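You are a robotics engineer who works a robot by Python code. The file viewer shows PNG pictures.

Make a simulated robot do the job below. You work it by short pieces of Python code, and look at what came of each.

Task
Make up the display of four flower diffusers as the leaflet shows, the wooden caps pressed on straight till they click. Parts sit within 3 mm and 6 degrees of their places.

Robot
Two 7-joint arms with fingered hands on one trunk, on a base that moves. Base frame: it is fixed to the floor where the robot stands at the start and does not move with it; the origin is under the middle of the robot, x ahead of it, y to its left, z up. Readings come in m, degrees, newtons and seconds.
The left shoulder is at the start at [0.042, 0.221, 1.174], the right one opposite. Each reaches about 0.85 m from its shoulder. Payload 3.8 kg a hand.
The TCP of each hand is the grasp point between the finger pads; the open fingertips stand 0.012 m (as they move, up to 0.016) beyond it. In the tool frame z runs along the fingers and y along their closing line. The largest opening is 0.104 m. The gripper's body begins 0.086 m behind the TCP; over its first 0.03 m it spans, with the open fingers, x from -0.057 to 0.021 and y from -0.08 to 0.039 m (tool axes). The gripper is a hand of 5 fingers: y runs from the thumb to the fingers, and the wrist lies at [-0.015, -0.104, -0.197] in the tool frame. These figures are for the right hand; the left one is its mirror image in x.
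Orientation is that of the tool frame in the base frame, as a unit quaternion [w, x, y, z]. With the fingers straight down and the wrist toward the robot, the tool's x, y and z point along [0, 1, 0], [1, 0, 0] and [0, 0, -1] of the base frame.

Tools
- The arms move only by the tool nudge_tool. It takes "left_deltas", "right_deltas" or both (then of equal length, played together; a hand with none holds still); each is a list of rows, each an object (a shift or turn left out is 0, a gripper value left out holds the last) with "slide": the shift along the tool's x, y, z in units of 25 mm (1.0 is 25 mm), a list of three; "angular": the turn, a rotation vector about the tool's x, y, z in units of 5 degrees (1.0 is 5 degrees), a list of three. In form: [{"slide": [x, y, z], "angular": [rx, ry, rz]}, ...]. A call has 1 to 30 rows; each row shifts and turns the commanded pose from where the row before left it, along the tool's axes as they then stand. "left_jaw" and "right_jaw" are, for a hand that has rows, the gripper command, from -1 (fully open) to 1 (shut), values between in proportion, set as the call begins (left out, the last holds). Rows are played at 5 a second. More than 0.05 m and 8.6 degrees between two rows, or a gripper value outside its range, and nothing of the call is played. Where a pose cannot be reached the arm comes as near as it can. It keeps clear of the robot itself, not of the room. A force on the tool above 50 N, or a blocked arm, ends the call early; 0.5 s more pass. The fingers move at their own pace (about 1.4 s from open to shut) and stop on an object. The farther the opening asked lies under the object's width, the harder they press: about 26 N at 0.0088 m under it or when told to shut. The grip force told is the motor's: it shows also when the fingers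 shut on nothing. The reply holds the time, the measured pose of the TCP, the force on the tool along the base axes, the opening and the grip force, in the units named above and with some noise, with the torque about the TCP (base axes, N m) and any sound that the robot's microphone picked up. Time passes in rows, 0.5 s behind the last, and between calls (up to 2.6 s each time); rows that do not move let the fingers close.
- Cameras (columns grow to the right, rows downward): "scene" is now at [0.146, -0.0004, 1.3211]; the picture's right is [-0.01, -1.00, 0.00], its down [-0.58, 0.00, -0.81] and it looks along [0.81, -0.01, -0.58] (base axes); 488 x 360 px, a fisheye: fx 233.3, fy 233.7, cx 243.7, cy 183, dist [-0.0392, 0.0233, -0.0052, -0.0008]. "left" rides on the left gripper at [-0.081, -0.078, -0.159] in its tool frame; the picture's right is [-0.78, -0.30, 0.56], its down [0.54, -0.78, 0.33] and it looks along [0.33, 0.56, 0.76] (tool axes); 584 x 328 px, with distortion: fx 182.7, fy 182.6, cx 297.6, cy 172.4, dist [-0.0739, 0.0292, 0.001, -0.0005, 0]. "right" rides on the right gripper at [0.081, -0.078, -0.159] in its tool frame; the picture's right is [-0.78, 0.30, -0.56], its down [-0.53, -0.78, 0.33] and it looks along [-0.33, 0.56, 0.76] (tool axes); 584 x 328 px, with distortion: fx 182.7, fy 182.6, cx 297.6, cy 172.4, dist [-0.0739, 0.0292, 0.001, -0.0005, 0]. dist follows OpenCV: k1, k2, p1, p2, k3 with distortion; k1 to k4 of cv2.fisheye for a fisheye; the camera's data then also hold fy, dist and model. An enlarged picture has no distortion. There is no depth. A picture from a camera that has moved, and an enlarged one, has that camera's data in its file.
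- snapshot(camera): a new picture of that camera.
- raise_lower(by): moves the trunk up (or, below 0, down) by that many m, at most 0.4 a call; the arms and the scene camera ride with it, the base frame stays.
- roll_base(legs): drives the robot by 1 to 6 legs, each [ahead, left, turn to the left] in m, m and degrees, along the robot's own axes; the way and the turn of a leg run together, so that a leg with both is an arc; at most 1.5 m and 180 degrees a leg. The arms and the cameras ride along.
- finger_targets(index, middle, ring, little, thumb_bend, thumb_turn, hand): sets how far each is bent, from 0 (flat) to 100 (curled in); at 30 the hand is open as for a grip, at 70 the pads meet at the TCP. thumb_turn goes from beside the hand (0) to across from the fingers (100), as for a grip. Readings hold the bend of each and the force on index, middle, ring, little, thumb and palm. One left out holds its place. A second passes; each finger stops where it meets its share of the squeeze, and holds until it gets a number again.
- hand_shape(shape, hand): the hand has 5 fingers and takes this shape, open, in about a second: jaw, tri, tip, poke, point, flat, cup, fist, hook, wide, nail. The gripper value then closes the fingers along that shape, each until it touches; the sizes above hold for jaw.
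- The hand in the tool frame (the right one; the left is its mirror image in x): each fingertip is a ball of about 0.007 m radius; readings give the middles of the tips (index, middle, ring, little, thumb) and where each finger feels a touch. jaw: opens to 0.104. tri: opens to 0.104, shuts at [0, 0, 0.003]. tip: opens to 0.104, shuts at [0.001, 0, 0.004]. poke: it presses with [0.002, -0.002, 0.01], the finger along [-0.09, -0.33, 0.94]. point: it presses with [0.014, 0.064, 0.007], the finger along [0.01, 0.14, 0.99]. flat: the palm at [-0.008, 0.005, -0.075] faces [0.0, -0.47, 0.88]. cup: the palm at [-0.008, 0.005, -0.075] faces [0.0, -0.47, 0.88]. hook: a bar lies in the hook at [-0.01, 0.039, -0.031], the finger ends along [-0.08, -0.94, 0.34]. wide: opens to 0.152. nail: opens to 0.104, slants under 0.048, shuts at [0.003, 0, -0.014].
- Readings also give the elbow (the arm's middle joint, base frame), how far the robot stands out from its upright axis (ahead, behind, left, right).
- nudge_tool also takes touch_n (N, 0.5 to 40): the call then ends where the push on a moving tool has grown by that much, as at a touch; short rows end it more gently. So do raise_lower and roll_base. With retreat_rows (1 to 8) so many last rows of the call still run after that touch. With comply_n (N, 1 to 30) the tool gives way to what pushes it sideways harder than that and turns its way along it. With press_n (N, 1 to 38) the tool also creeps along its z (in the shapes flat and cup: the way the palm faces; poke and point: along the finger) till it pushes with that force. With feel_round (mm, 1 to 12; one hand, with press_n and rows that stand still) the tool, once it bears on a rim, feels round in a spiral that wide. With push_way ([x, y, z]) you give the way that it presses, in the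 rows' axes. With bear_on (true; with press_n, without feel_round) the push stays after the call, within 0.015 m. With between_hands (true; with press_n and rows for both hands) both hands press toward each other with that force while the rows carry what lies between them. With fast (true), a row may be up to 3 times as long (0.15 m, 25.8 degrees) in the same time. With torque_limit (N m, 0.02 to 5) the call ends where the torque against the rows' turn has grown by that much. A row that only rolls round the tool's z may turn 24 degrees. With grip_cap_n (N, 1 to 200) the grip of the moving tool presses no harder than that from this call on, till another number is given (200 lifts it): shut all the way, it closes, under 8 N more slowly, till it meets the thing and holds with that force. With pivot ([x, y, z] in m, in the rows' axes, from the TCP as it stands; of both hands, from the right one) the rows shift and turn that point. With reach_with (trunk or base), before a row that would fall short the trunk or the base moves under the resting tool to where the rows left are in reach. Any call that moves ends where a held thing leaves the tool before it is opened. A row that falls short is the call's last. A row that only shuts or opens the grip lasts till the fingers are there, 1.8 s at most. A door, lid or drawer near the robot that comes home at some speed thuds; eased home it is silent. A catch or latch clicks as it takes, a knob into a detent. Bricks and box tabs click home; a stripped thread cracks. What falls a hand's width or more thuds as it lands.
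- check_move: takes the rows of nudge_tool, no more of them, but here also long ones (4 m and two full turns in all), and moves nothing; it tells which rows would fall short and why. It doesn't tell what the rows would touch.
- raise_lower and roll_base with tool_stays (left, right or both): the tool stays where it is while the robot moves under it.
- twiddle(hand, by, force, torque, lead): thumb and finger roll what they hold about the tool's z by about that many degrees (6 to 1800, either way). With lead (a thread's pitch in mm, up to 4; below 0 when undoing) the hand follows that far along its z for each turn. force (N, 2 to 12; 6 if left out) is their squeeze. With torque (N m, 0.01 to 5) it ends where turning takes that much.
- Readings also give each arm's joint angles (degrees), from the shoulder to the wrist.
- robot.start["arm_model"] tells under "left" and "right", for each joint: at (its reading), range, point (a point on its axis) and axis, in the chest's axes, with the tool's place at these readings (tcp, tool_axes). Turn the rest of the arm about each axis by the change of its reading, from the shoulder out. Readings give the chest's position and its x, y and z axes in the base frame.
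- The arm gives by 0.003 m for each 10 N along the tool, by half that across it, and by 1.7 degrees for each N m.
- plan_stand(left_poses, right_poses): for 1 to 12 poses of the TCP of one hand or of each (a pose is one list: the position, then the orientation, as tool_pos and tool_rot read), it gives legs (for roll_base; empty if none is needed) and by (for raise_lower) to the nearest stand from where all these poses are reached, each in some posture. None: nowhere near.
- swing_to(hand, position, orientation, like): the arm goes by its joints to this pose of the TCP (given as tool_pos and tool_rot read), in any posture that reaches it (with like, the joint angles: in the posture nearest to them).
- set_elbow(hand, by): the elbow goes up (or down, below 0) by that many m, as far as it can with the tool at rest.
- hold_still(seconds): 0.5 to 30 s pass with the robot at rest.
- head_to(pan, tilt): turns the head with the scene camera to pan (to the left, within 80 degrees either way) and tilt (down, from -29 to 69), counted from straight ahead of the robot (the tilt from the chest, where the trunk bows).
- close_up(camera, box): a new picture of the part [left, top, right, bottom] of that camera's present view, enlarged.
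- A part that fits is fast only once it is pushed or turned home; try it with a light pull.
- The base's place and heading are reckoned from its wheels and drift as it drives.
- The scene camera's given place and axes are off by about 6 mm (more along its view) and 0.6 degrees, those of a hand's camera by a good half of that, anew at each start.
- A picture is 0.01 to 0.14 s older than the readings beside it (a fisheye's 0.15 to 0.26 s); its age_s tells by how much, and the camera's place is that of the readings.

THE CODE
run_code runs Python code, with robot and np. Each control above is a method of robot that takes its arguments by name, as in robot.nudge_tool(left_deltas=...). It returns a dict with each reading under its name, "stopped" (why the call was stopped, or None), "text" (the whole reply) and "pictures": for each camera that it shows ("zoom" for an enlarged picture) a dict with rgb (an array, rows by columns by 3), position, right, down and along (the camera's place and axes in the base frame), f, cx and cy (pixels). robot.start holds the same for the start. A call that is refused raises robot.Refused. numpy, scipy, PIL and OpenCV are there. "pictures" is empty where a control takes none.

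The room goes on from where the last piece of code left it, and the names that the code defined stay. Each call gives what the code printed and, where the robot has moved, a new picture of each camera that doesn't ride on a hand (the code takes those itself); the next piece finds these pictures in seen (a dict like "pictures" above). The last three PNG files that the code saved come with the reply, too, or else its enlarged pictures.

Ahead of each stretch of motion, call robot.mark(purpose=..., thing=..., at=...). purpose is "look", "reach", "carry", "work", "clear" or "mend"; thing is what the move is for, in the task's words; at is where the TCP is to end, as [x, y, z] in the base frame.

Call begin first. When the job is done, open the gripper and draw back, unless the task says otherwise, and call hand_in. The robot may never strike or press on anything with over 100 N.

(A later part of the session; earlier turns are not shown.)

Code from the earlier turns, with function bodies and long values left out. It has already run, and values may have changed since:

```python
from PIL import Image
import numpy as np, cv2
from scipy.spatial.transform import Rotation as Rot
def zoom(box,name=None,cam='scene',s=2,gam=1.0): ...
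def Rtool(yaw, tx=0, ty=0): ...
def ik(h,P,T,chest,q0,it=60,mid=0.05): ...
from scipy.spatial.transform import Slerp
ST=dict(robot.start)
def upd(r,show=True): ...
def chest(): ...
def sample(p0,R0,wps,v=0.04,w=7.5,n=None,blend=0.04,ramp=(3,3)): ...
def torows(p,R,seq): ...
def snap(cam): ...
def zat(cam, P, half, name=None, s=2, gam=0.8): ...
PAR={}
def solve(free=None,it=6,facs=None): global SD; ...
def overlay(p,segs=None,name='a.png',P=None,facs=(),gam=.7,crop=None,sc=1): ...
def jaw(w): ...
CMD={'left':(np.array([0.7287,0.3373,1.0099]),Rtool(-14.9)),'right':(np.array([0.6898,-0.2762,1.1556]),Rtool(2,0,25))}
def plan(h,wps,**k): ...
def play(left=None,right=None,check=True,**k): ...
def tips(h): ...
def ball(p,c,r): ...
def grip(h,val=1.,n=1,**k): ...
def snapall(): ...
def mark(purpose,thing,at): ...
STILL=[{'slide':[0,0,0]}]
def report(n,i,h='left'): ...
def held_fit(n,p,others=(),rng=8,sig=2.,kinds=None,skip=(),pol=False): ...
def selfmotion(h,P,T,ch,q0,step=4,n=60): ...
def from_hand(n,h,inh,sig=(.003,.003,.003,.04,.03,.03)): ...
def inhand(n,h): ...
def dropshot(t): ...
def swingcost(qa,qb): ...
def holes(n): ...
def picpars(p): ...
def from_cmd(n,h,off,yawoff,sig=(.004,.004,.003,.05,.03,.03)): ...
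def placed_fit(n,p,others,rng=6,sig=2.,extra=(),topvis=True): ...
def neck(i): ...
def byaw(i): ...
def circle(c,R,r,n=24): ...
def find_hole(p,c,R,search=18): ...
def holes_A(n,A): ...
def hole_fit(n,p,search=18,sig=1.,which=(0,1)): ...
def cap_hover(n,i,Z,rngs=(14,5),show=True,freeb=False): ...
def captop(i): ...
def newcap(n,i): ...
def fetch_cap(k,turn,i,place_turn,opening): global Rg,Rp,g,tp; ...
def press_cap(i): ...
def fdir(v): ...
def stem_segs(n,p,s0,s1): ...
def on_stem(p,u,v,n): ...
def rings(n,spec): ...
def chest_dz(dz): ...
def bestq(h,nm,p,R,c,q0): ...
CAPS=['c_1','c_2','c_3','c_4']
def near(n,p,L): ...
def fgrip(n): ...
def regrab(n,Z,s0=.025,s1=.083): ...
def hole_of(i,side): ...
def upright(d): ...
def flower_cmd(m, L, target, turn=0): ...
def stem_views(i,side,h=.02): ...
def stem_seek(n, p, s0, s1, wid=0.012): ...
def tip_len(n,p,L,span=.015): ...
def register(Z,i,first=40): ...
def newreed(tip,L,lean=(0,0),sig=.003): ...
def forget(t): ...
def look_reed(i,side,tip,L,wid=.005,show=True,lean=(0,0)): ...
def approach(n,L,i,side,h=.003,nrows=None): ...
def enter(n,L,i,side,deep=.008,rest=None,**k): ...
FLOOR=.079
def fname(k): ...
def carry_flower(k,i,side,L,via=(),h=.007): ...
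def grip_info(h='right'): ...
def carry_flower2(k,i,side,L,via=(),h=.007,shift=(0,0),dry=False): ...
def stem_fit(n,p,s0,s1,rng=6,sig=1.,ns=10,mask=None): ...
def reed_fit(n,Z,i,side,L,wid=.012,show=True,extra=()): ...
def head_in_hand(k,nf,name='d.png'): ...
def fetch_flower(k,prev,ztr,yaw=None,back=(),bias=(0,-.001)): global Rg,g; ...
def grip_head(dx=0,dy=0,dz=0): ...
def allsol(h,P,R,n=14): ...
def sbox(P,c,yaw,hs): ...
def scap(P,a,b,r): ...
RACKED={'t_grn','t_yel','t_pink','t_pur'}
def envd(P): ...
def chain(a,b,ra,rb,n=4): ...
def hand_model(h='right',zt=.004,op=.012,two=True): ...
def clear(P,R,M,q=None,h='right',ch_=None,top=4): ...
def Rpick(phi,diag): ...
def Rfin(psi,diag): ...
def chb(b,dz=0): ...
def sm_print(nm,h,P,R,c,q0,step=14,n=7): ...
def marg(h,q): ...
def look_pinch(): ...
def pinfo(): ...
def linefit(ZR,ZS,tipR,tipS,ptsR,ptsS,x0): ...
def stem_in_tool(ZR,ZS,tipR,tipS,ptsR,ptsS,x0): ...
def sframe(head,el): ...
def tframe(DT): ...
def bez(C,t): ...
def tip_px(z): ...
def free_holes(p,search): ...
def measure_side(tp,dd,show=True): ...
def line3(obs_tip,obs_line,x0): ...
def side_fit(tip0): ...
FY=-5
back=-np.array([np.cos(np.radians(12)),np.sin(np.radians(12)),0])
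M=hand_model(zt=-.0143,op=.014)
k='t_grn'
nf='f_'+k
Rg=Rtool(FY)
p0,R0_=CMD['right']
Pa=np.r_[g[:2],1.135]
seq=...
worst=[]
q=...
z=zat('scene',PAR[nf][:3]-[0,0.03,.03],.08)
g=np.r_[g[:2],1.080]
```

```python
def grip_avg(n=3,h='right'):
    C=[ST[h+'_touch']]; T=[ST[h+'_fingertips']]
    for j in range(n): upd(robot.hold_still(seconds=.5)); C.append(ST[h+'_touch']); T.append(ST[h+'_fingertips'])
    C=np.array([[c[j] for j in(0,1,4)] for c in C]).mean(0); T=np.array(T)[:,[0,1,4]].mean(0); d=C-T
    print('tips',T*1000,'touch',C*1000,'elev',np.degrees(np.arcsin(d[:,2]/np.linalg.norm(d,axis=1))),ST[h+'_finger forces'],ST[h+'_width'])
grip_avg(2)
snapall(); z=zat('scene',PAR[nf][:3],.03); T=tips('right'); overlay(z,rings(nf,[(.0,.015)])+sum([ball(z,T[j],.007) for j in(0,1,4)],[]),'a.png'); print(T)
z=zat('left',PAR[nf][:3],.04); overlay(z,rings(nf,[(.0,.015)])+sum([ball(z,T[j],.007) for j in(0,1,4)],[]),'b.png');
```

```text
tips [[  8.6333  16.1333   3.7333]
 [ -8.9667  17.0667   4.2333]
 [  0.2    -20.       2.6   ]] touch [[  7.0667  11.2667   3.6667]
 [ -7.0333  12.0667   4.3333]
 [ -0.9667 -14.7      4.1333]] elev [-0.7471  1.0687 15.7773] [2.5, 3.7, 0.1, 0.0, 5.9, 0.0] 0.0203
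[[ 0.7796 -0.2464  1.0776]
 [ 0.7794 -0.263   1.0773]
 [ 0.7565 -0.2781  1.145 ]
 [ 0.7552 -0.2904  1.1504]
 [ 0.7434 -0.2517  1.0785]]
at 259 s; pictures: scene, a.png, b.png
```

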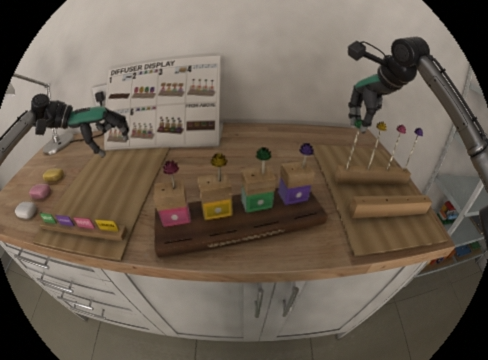

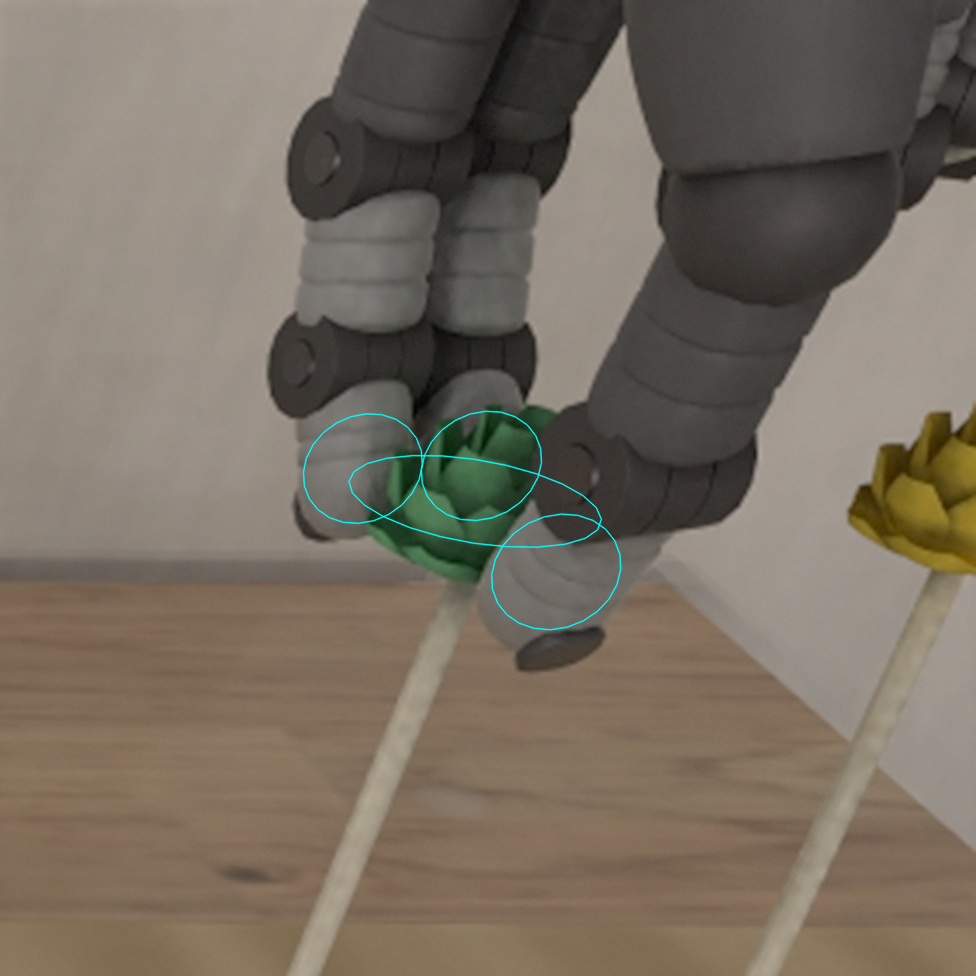

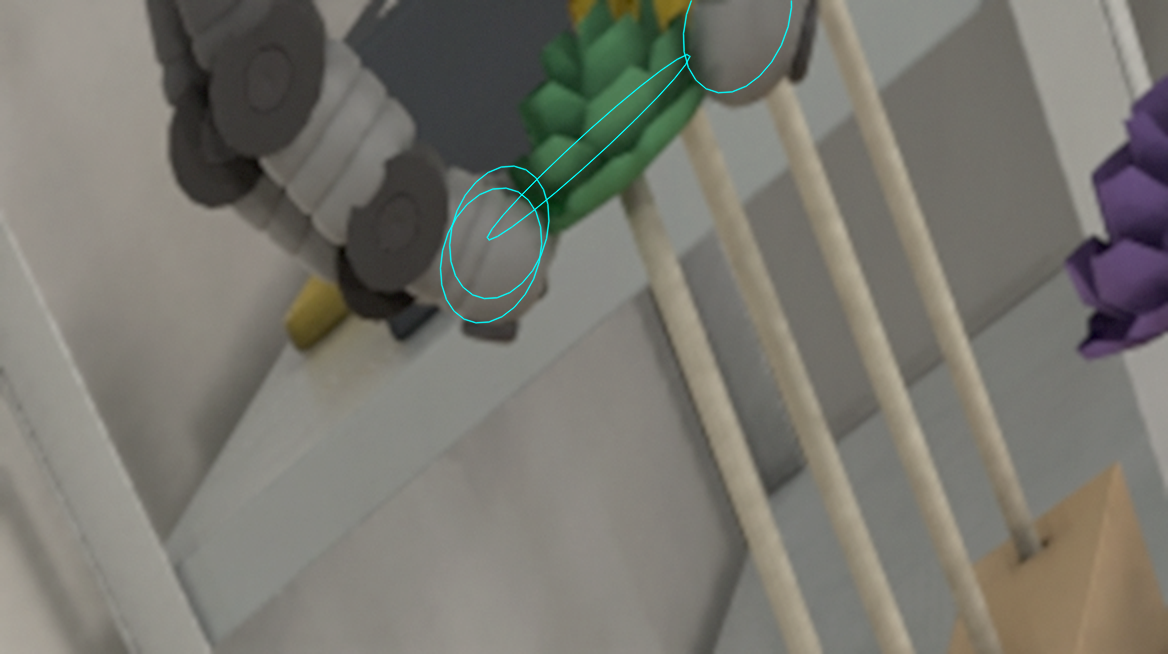

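```python
def register(Z,i,first=40):
    shots=list({picpars(p)[1] for p in Z})
    for search in(first,10):
        F=[free_holes(p,search) for p in Z]; solve(free=shots,it=4)
    for rng in(8,4):
        F2=[[held_fit(CAPS[i],p,near(CAPS[i],p,CAPS),rng=rng,sig=2.5,kinds=(1,))] for p in Z]; q=solve(free=shots,it=4)
    print('reg',q,[sum(len(f['uv']) for f in ff if f) for ff in F],[sum(len(f['uv']) for f in ff if f) for ff in F2],[np.round(PAR[s][3:]*1000,1) for s in shots])
    return shots
INH=np.array([-0.001,-0.001,0.002]); RACKED.discard('t_grn')
def carry_tall(k,i,L,via,shift,dry=False,yaw=None,off=(0.001,.002),h=.007):
    side='L'; p0,R0_=CMD['right']; Rp=Rtool(FY if yaw is None else yaw); tip=hole_of(i,side)+np.r_[off,h]; tp=tip-Rp@(INH+[0,0,L]); zc=tp[2]+.008
    s=np.r_[shift,0]; seq=[(p0+s*f+[0,0,z],R0_) for f,z in((.7,.002),(1,.007),(1,.016),(1,.028))]; p1=seq[-1][0]
    seq+=sample(p1,R0_,[(np.r_[p1[:2],zc],R0_,.04)]+[(np.r_[v,zc],Rp,.04) for v in via]+[(tp,Rp)],v=.03,ramp=(2,4))
    rows=torows(p0,R0_,seq)+STILL*2
    c=robot.check_move(right_deltas=rows); assert 'every row' in c['text'],c['text']
    Mst={'stem':chain(INH+[0,0,.03],INH+[0,0,L],.002,.002,14)}
    print(len(rows),[clear(P,R,Mst,top=1)[0][::2] for P,R in seq[5:]])
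    if dry: return
    mark('carry',fname(k),tp-[0,0,h+FLOOR])
    r=play(right=rows,check=False); assert not r['stopped']; grip_info()
    return look_reed(i,side,tip,L,wid=.010)
i=2; side='L'; L=.1576
hb=hole_of(i,'L'); ux=np.array([np.cos(.152),np.sin(.152)])
n,Lm=carry_tall(k,i,L,[hb[:2]+ux*.055+[0,.006]],(-.0008,.003))
```

```text
21 [(34, 'track'), (58, 'track'), (67, 'track'), (75, 'bot3'), (49, 'bot3'), (29, 'bot3'), (26, 'bot3'), (27, 'bot3'), (32, 'bot3'), (31, 'bot2'), (22, 'bot2'), (8, 'bot2'), (6, 'bot2'), (5, 'bot2')]
t 263.0 stopped: None | right [0.6914 0.0044 1.1721] [ 0.09 -0.24 -5.11] F [0.1, 0.4, -0.6] T [0.01, -0.04, -0.04] w 0.0203 g 5.4 ff [2.6, 3.7, 0.1, 0.0, 5.8, 0.0] q [ 111   20  -63   90   66 -105   60] elbow [ 0.46 -0.25  1.2 ] chest z 1.135
   left_mean force : [0.36, 0.26, 0.52]
   right_mean force : [0.28, -0.24, -0.46]
   right_touch : [[0.0065, 0.0107, 0.0033], [-0.007, 0.0117, 0.0043], None, None, [-0.0011, -0.0154, 0.0034]]
   cmd [0.6905 0.006  1.1731] [ 0.  0. -5.]
  finger 0 tip [ 8.7 15.6  3.6] touch [ 6.5 10.7  3.3] elev deg -3.2
  finger 1 tip [-7.9 16.9  3.8] touch [-7.  11.7  4.3] elev deg 5.4
  finger 4 tip [  0.2 -20.    2.6] touch [ -1.1 -15.4   3.4] elev deg 9.5
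  centre mm [-1.1702 -1.223 ] r 14.177136005482467
reg (0.3, 0.0) [1, 1, 2] [27, 28, 10] [array([-0.5,  0.1,  0. ]), array([-0.5,  1.4, -0.7]), array([-1.3,  0.2, -0.3])]
(0.26, 0.0) [24, 13, 17, 22] L [0.1564 0.1574 0.1576] tip-hole mm [2.9675 9.3612 7.3906] line at cap [3.0447 9.717 ] lean [-0.5983 -2.7583] sd [0.1202 0.0906]
at 263 s; pictures: scene, a.png, b.png, c.png
```

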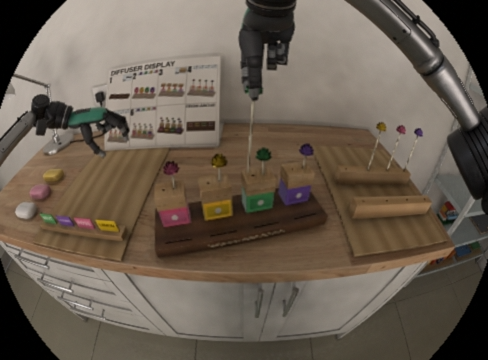

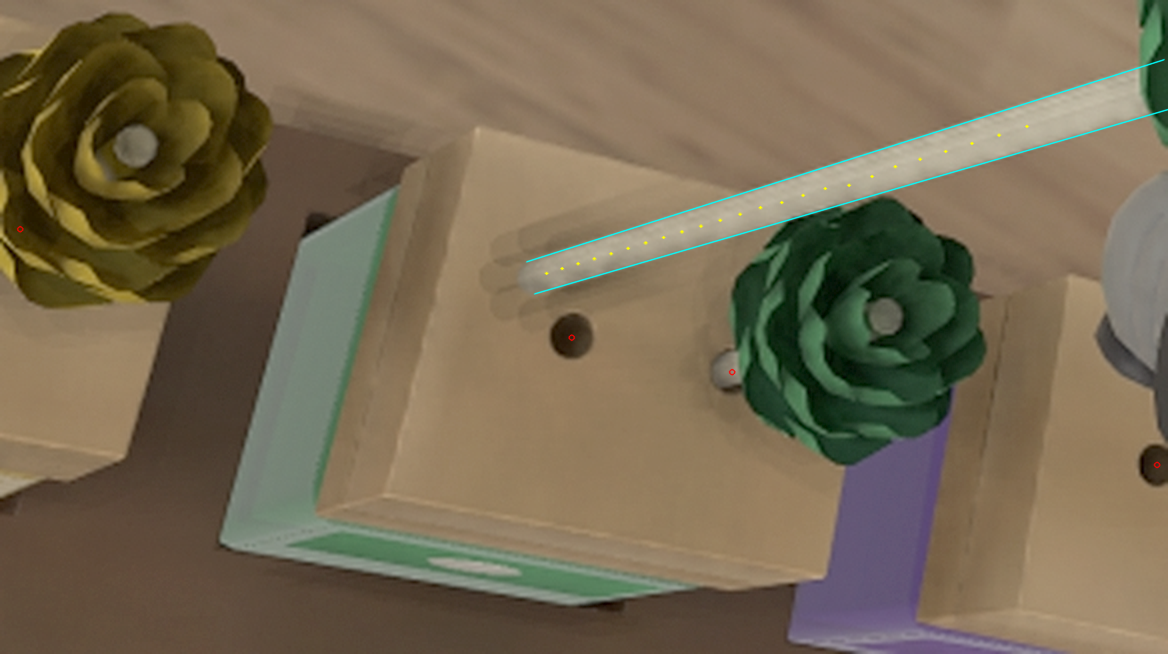

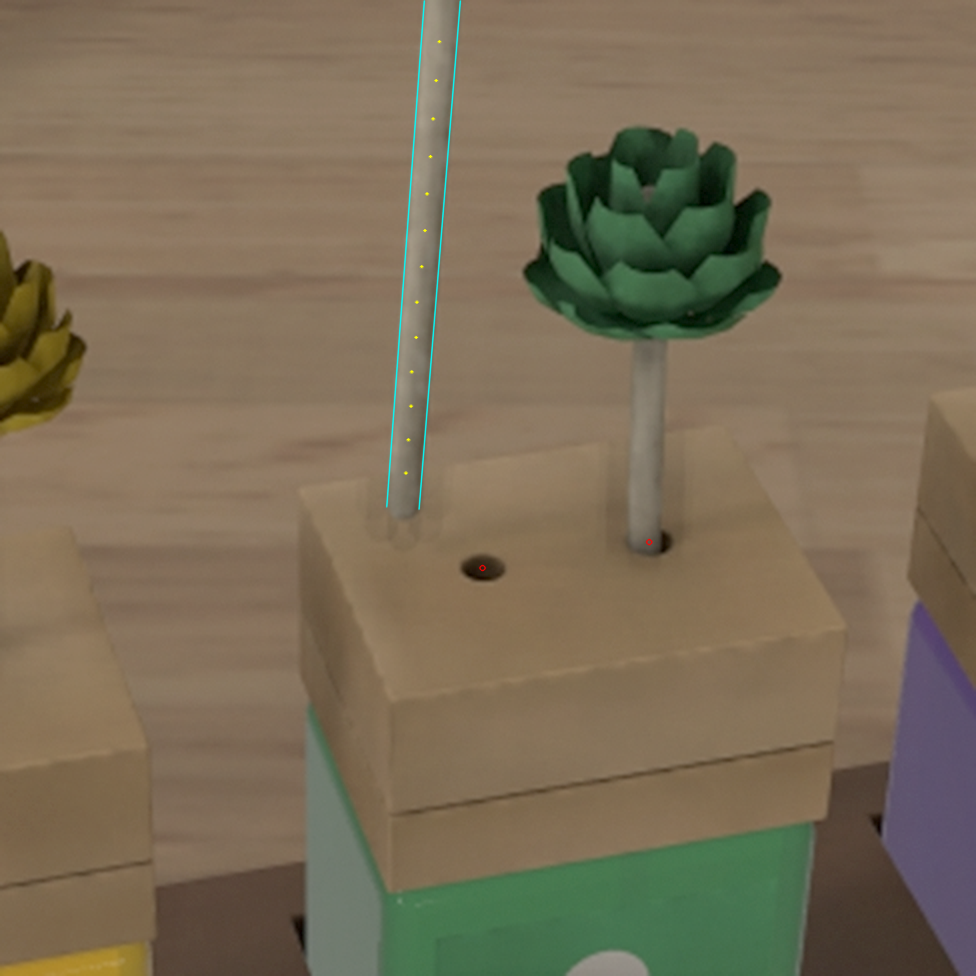

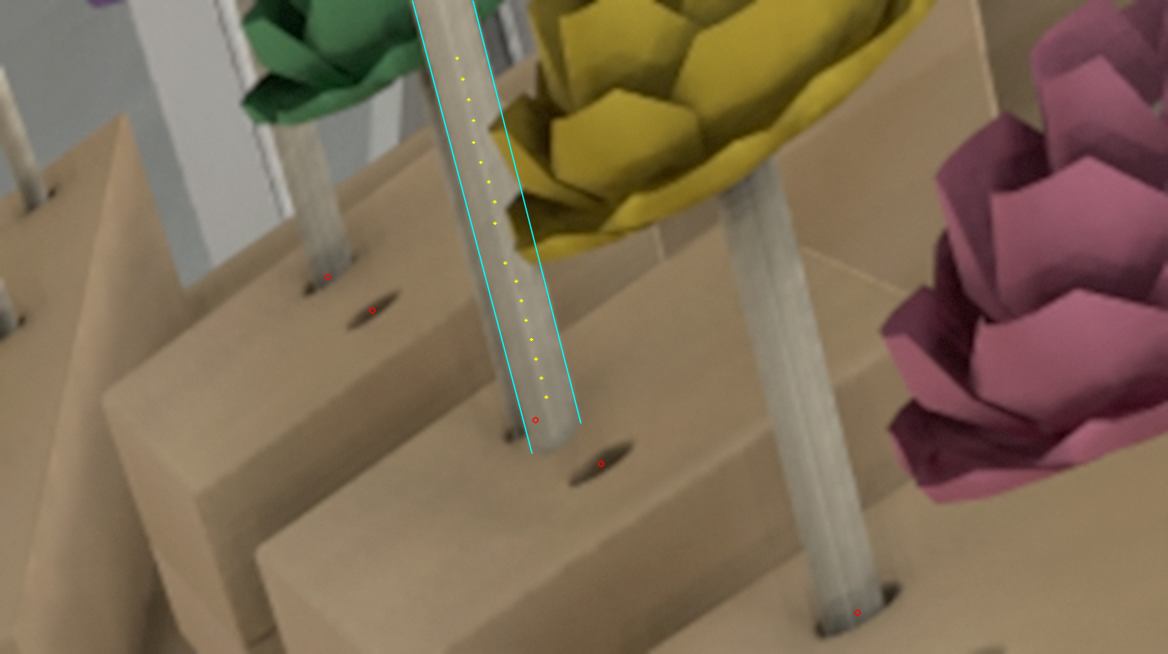

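```python
tgt=approach(n,Lm,i,side); grip_info()
n,Lm=look_reed(i,side,tgt,Lm)
```

```text
t 263.9 stopped: None | right [0.6902 0.0032 1.1694] [-2.53  0.45 -5.12] F [0.2, -0.2, 0.2] T [-0.04, 0.0, 0.02] w 0.0207 g 5.6 ff [3.0, 2.9, 0.0, 0.1, 5.8, 0.1] q [ 115   21  -68   89   69 -105   60] elbow [ 0.46 -0.25  1.21] chest z 1.1307
   left_mean force : [-0.14, 0.04, -0.37]
   right_mean force : [-0.03, 0.17, 0.17]
   right_touch : [[0.0073, 0.0113, 0.0046], [-0.0077, 0.0125, 0.0042], None, None, [-0.0005, -0.0139, 0.004]]
   cmd [0.6892 0.0043 1.1688] [-2.8   0.36 -5.01]
  finger 0 tip [ 8.7 15.6  3.6] touch [ 7.3 11.3  4.6] elev deg 12.5
  finger 1 tip [-9.  16.7  4.8] touch [-7.7 12.5  4.2] elev deg -7.8
  finger 4 tip [  1.4 -20.5   3.4] touch [ -0.5 -13.9   4. ] elev deg 5.0
  centre mm [-1.1435  0.1063] r 14.021093990304559
reg (0.25, 0.0) [1, 1, 2] [27, 24, 10] [array([-1.4,  1.7, -0.6]), array([-0.5,  0.3, -0.4]), array([-0.5,  0.1, -0.2])]
(0.26, 0.0) [24, 13, 16, 23] L [0.159 0.157 0.157] tip-hole mm [ 1.9389 -3.335   3.4609] line at cap [ 1.9814 -3.4215] lean [-0.7046  1.4322] sd [0.1197 0.0855]
at 264 s; pictures: scene, a.png, b.png, c.png
```

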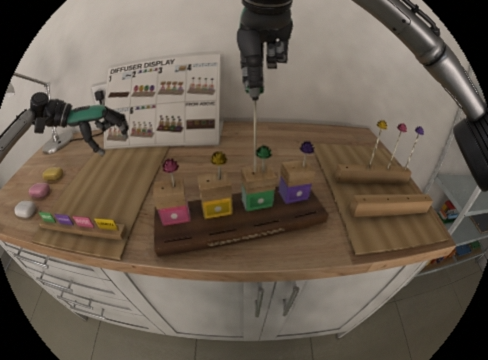

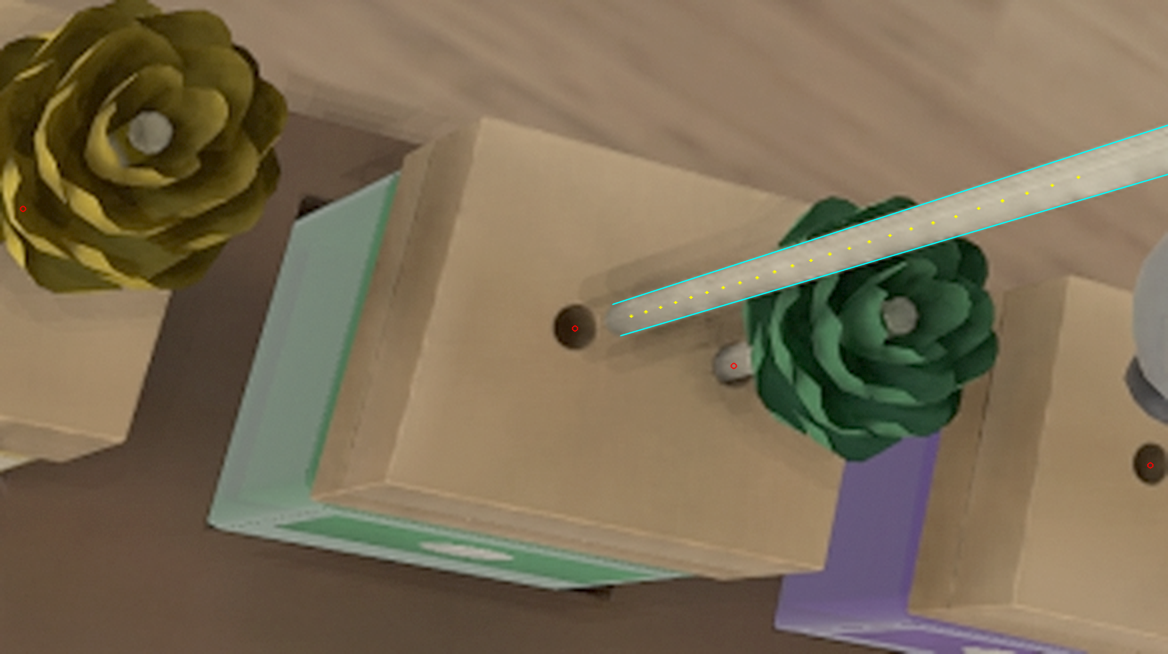

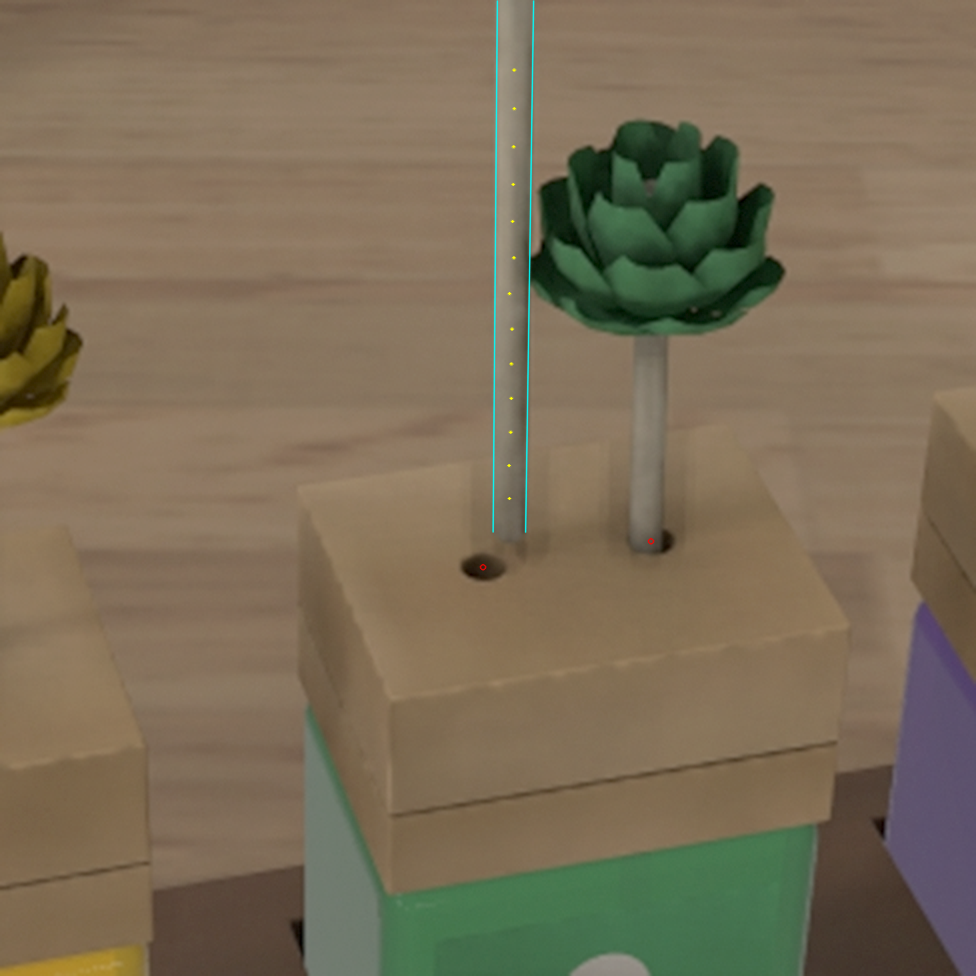

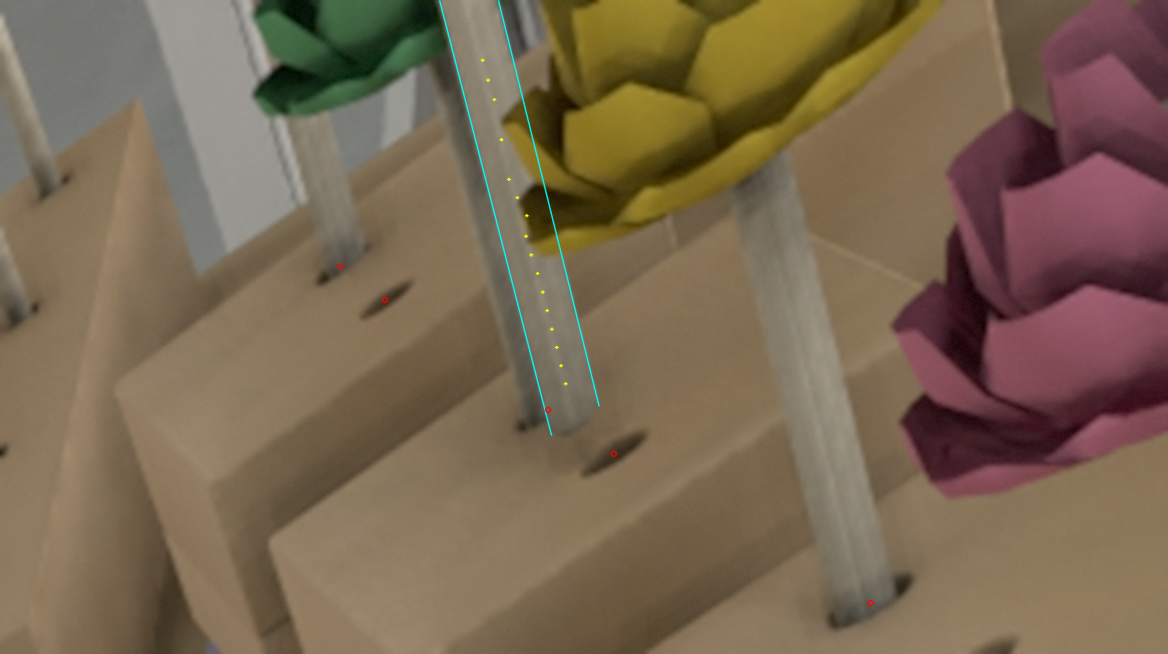

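```python
def shift_to(n,L,i,side,h=.003):
    v=PAR[n]; tip=v[:3]-fdir(v)*L; tgt=hole_of(i,side)+[0,0,h]; p0,R0_=CMD['right']; d=tgt-tip
    play(right=plan('right',[(p0+d,R0_)],n=int(np.clip(np.ceil(np.linalg.norm(d)/.004)+1,2,6)),ramp=(1,2))+STILL*2,check=False); grip_info()
    return look_reed(i,side,tgt,L,lean=v[3:])
n,Lm=shift_to(n,.1572,i,side)
```

```text
t 265.2 stopped: None | right [0.6882 0.0076 1.1688] [-2.54  0.46 -5.04] F [0.0, -0.2, 0.6] T [-0.03, -0.02, 0.02] w 0.02 g 5.4 ff [2.4, 3.2, 0.1, 0.0, 5.4, 0.0] q [ 115   20  -68   89   69 -105   60] elbow [ 0.46 -0.25  1.21] chest z 1.1307
   left_mean force : [0.13, -0.04, -0.08]
   right_mean force : [-0.12, 0.12, 0.17]
   right_touch : [[0.0068, 0.0121, 0.0036], [-0.0077, 0.0124, 0.0035], None, None, [-0.0011, -0.0143, 0.0048]]
   cmd [0.6873 0.0076 1.1685] [-2.8   0.36 -5.01]
  finger 0 tip [ 8.7 15.6  3.6] touch [ 6.8 12.1  3.6] elev deg 0.0
  finger 1 tip [-9.3 17.3  3.5] touch [-7.7 12.4  3.5] elev deg 0.0
  finger 4 tip [ -0.1 -20.    3.5] touch [ -1.1 -14.3   4.8] elev deg 12.7
  centre mm [-0.7042 -0.0364] r 14.269058452142547
reg (0.56, 0.0) [0, 1, 2] [22, 23, 11] [array([-0.6,  0.4, -0.4]), array([-0.4,  0. , -0.1]), array([-0.2,  0.8,  0.8])]
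(0.33, 0.0) [24, 14, 12, 23] L [0.1528 0.1582 0.1576] tip-hole mm [-0.994   2.5935  2.5422] line at cap [-0.9917  2.5776] lean [-0.0517  0.3598] sd [0.1204 0.0855]
at 265 s; pictures: scene, a.png, b.png, c.png
```

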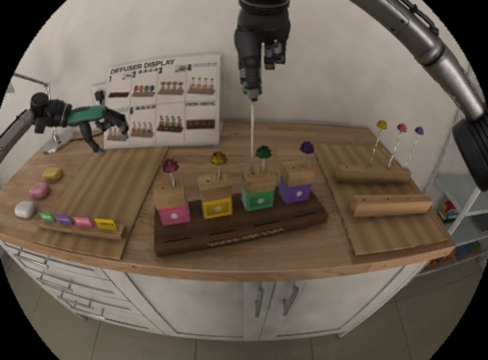

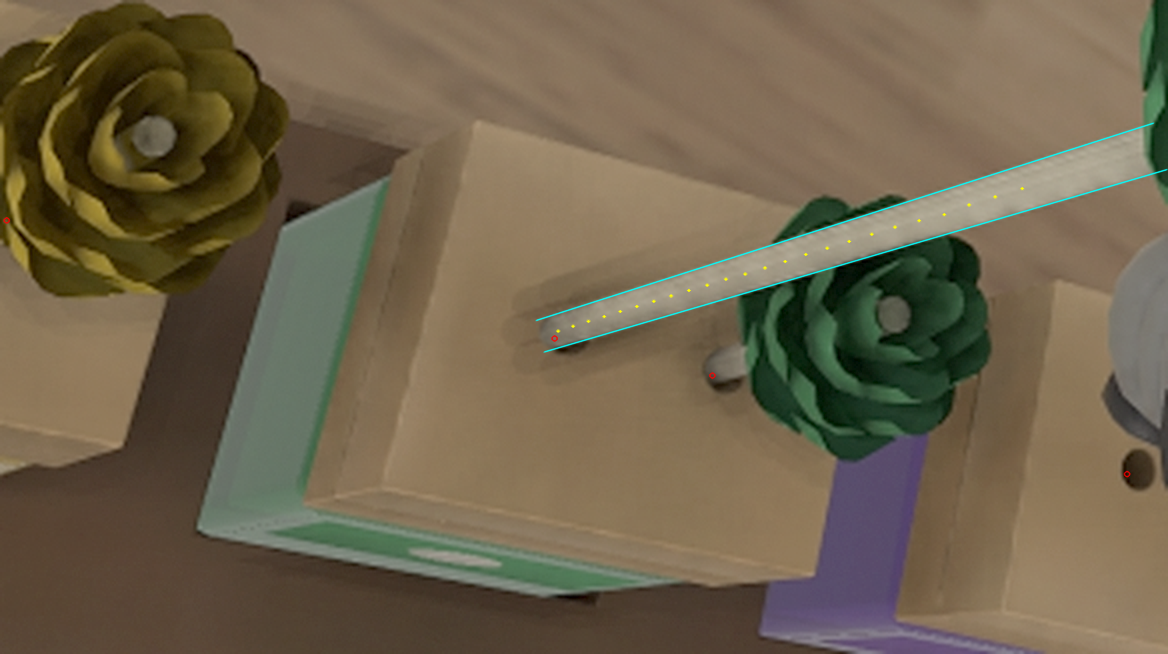

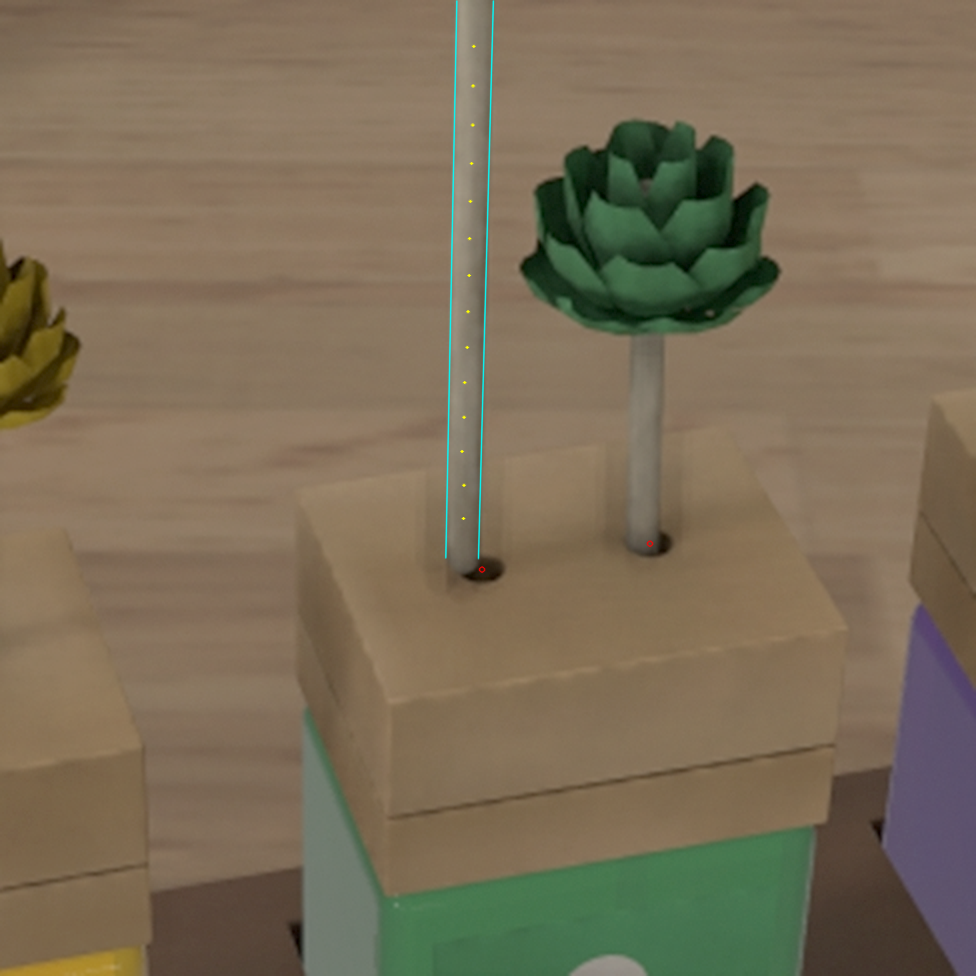

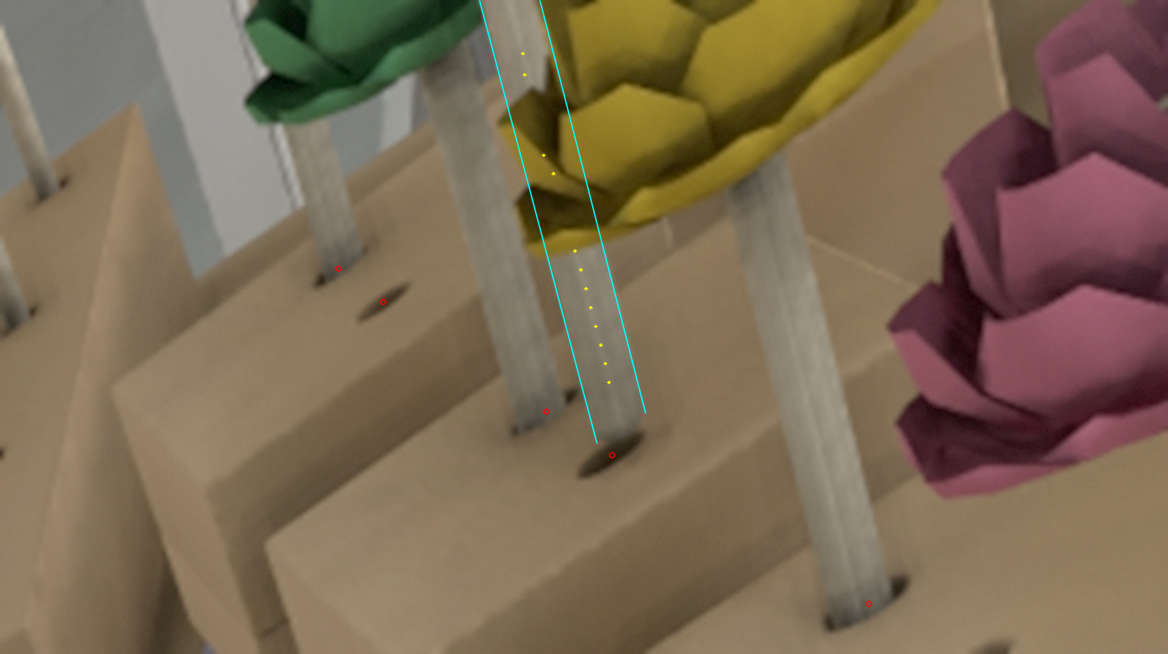

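```python
def stem_px():
    snap('scene'); z=zoom([240,150,270,180],None,'scene',2,1); im=cv2.GaussianBlur(z['rgb'].astype(np.float32),(0,0),2); f=(im[...,2]/im[...,0])[330:420].mean(0); m=f>(f.max()+np.median(f))/2; return z,np.nonzero(m[:620])[0].mean()
for j in range(7):
    z,x=stem_px(); print(ST['time'],round(x,1),ST['right_gripper_force'],ST['right_finger forces'],ST['right_width'],np.array(ST['right_fingertips'])[[0,1,4]].tolist())
    if j<6: upd(robot.hold_still(seconds=.5))
Image.fromarray(z['rgb']).save('a.png'); print(z['f'])
```

```text
265.2 582.2 5.4 [2.4, 3.2, 0.1, 0.0, 5.4, 0.0] 0.02 [[0.0087, 0.0156, 0.0036], [-0.0093, 0.0173, 0.0035], [-0.0001, -0.02, 0.0035]]
265.7 577.0 6.4 [2.4, 3.0, 0.1, 0.0, 5.1, 0.1] 0.0207 [[0.0087, 0.0156, 0.0036], [-0.0093, 0.0173, 0.0035], [-0.0001, -0.02, 0.0035]]
266.2 579.0 6.0 [2.6, 3.1, 0.1, 0.1, 5.1, 0.0] 0.0207 [[0.0087, 0.0156, 0.0036], [-0.0093, 0.0173, 0.0035], [-0.0001, -0.02, 0.0035]]
266.7 577.0 5.9 [2.5, 3.0, 0.0, 0.0, 5.2, 0.0] 0.0207 [[0.0087, 0.0156, 0.0036], [-0.0093, 0.0173, 0.0035], [-0.0001, -0.02, 0.0035]]
267.2 578.0 6.1 [2.6, 2.9, 0.1, 0.1, 5.2, 0.0] 0.0207 [[0.0087, 0.0156, 0.0036], [-0.0093, 0.0173, 0.0035], [-0.0001, -0.02, 0.0035]]
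267.7 579.5 5.7 [2.5, 3.0, 0.0, 0.0, 5.2, 0.0] 0.0207 [[0.0087, 0.0156, 0.0036], [-0.0093, 0.0173, 0.0035], [-0.0001, -0.02, 0.0035]]
268.2 577.0 5.7 [2.6, 3.1, 0.1, 0.1, 5.3, 0.0] 0.0207 [[0.0087, 0.0156, 0.0036], [-0.0093, 0.0173, 0.0035], [-0.0001, -0.02, 0.0035]]
3641.0
at 268 s; pictures: scene, a.png
```

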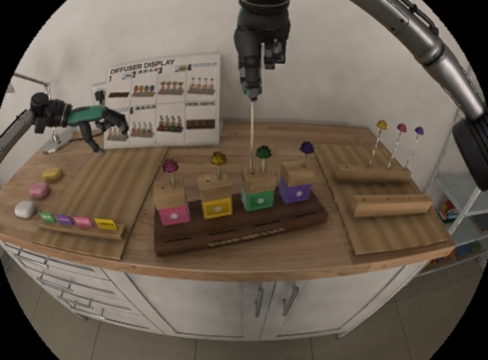

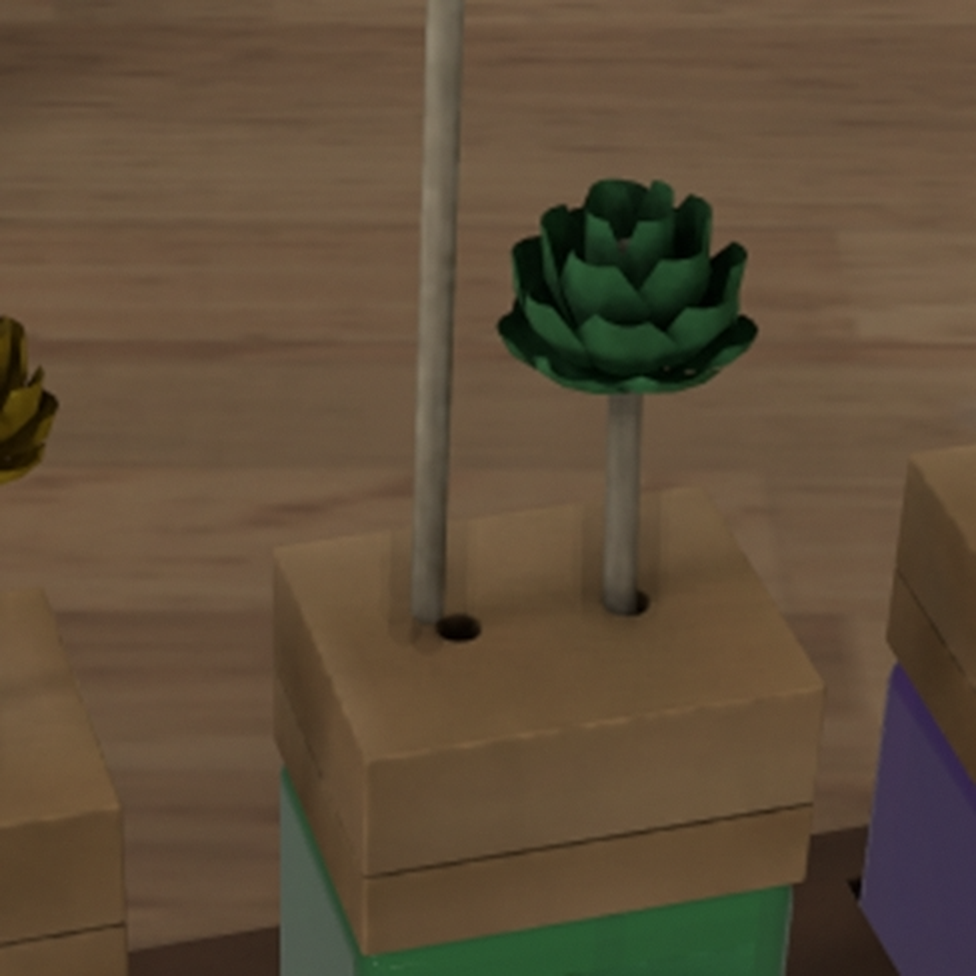

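```python
def stem_px():
    snap('scene'); z=zoom([240,150,270,180],None,'scene',2,1); im=cv2.GaussianBlur(z['rgb'].astype(np.float32),(0,0),2); f=(im[...,2]/im[...,0])[560:600,380:520].mean(0); m=f>(f.max()+np.median(f))/2; return z,np.nonzero(m)[0].mean()+380
for j in range(5):
    z,x=stem_px(); print(ST['time'],round(x,1),ST['right_gripper_force'],ST['right_finger forces'],ST['right_width'])
    if j<4: upd(robot.hold_still(seconds=.5))
n,Lm=look_reed(i,side,hole_of(i,side)+[-.001,.0036,.003],.1572)
```

```text
268.2 425.0 5.7 [2.6, 3.1, 0.1, 0.1, 5.3, 0.0] 0.0207
268.7 425.0 5.7 [2.4, 3.1, 0.0, 0.0, 5.1, 0.0] 0.0207
269.2 425.5 6.7 [2.4, 3.1, 0.0, 0.0, 5.2, 0.0] 0.0207
269.8 425.0 5.6 [2.4, 3.1, 0.1, 0.1, 5.2, 0.1] 0.0207
270.3 425.0 6.2 [2.5, 2.9, 0.0, 0.0, 5.2, 0.1] 0.0207
reg (0.27, 0.0) [0, 0, 2] [20, 24, 11] [array([-0.3,  0.8,  0.3]), array([-0.7,  0.2, -0.4]), array([-0.4,  0. , -0.1])]
(0.22, 0.0) [24, 14, 15, 23] L [0.1532 0.1572 0.1576] tip-hole mm [-0.56    3.9795  3.0015] line at cap [-0.5486  3.9864] lean [-0.2166 -0.1312] sd [0.1175 0.0851]
at 270 s; pictures: scene, a.png, b.png, c.png
```

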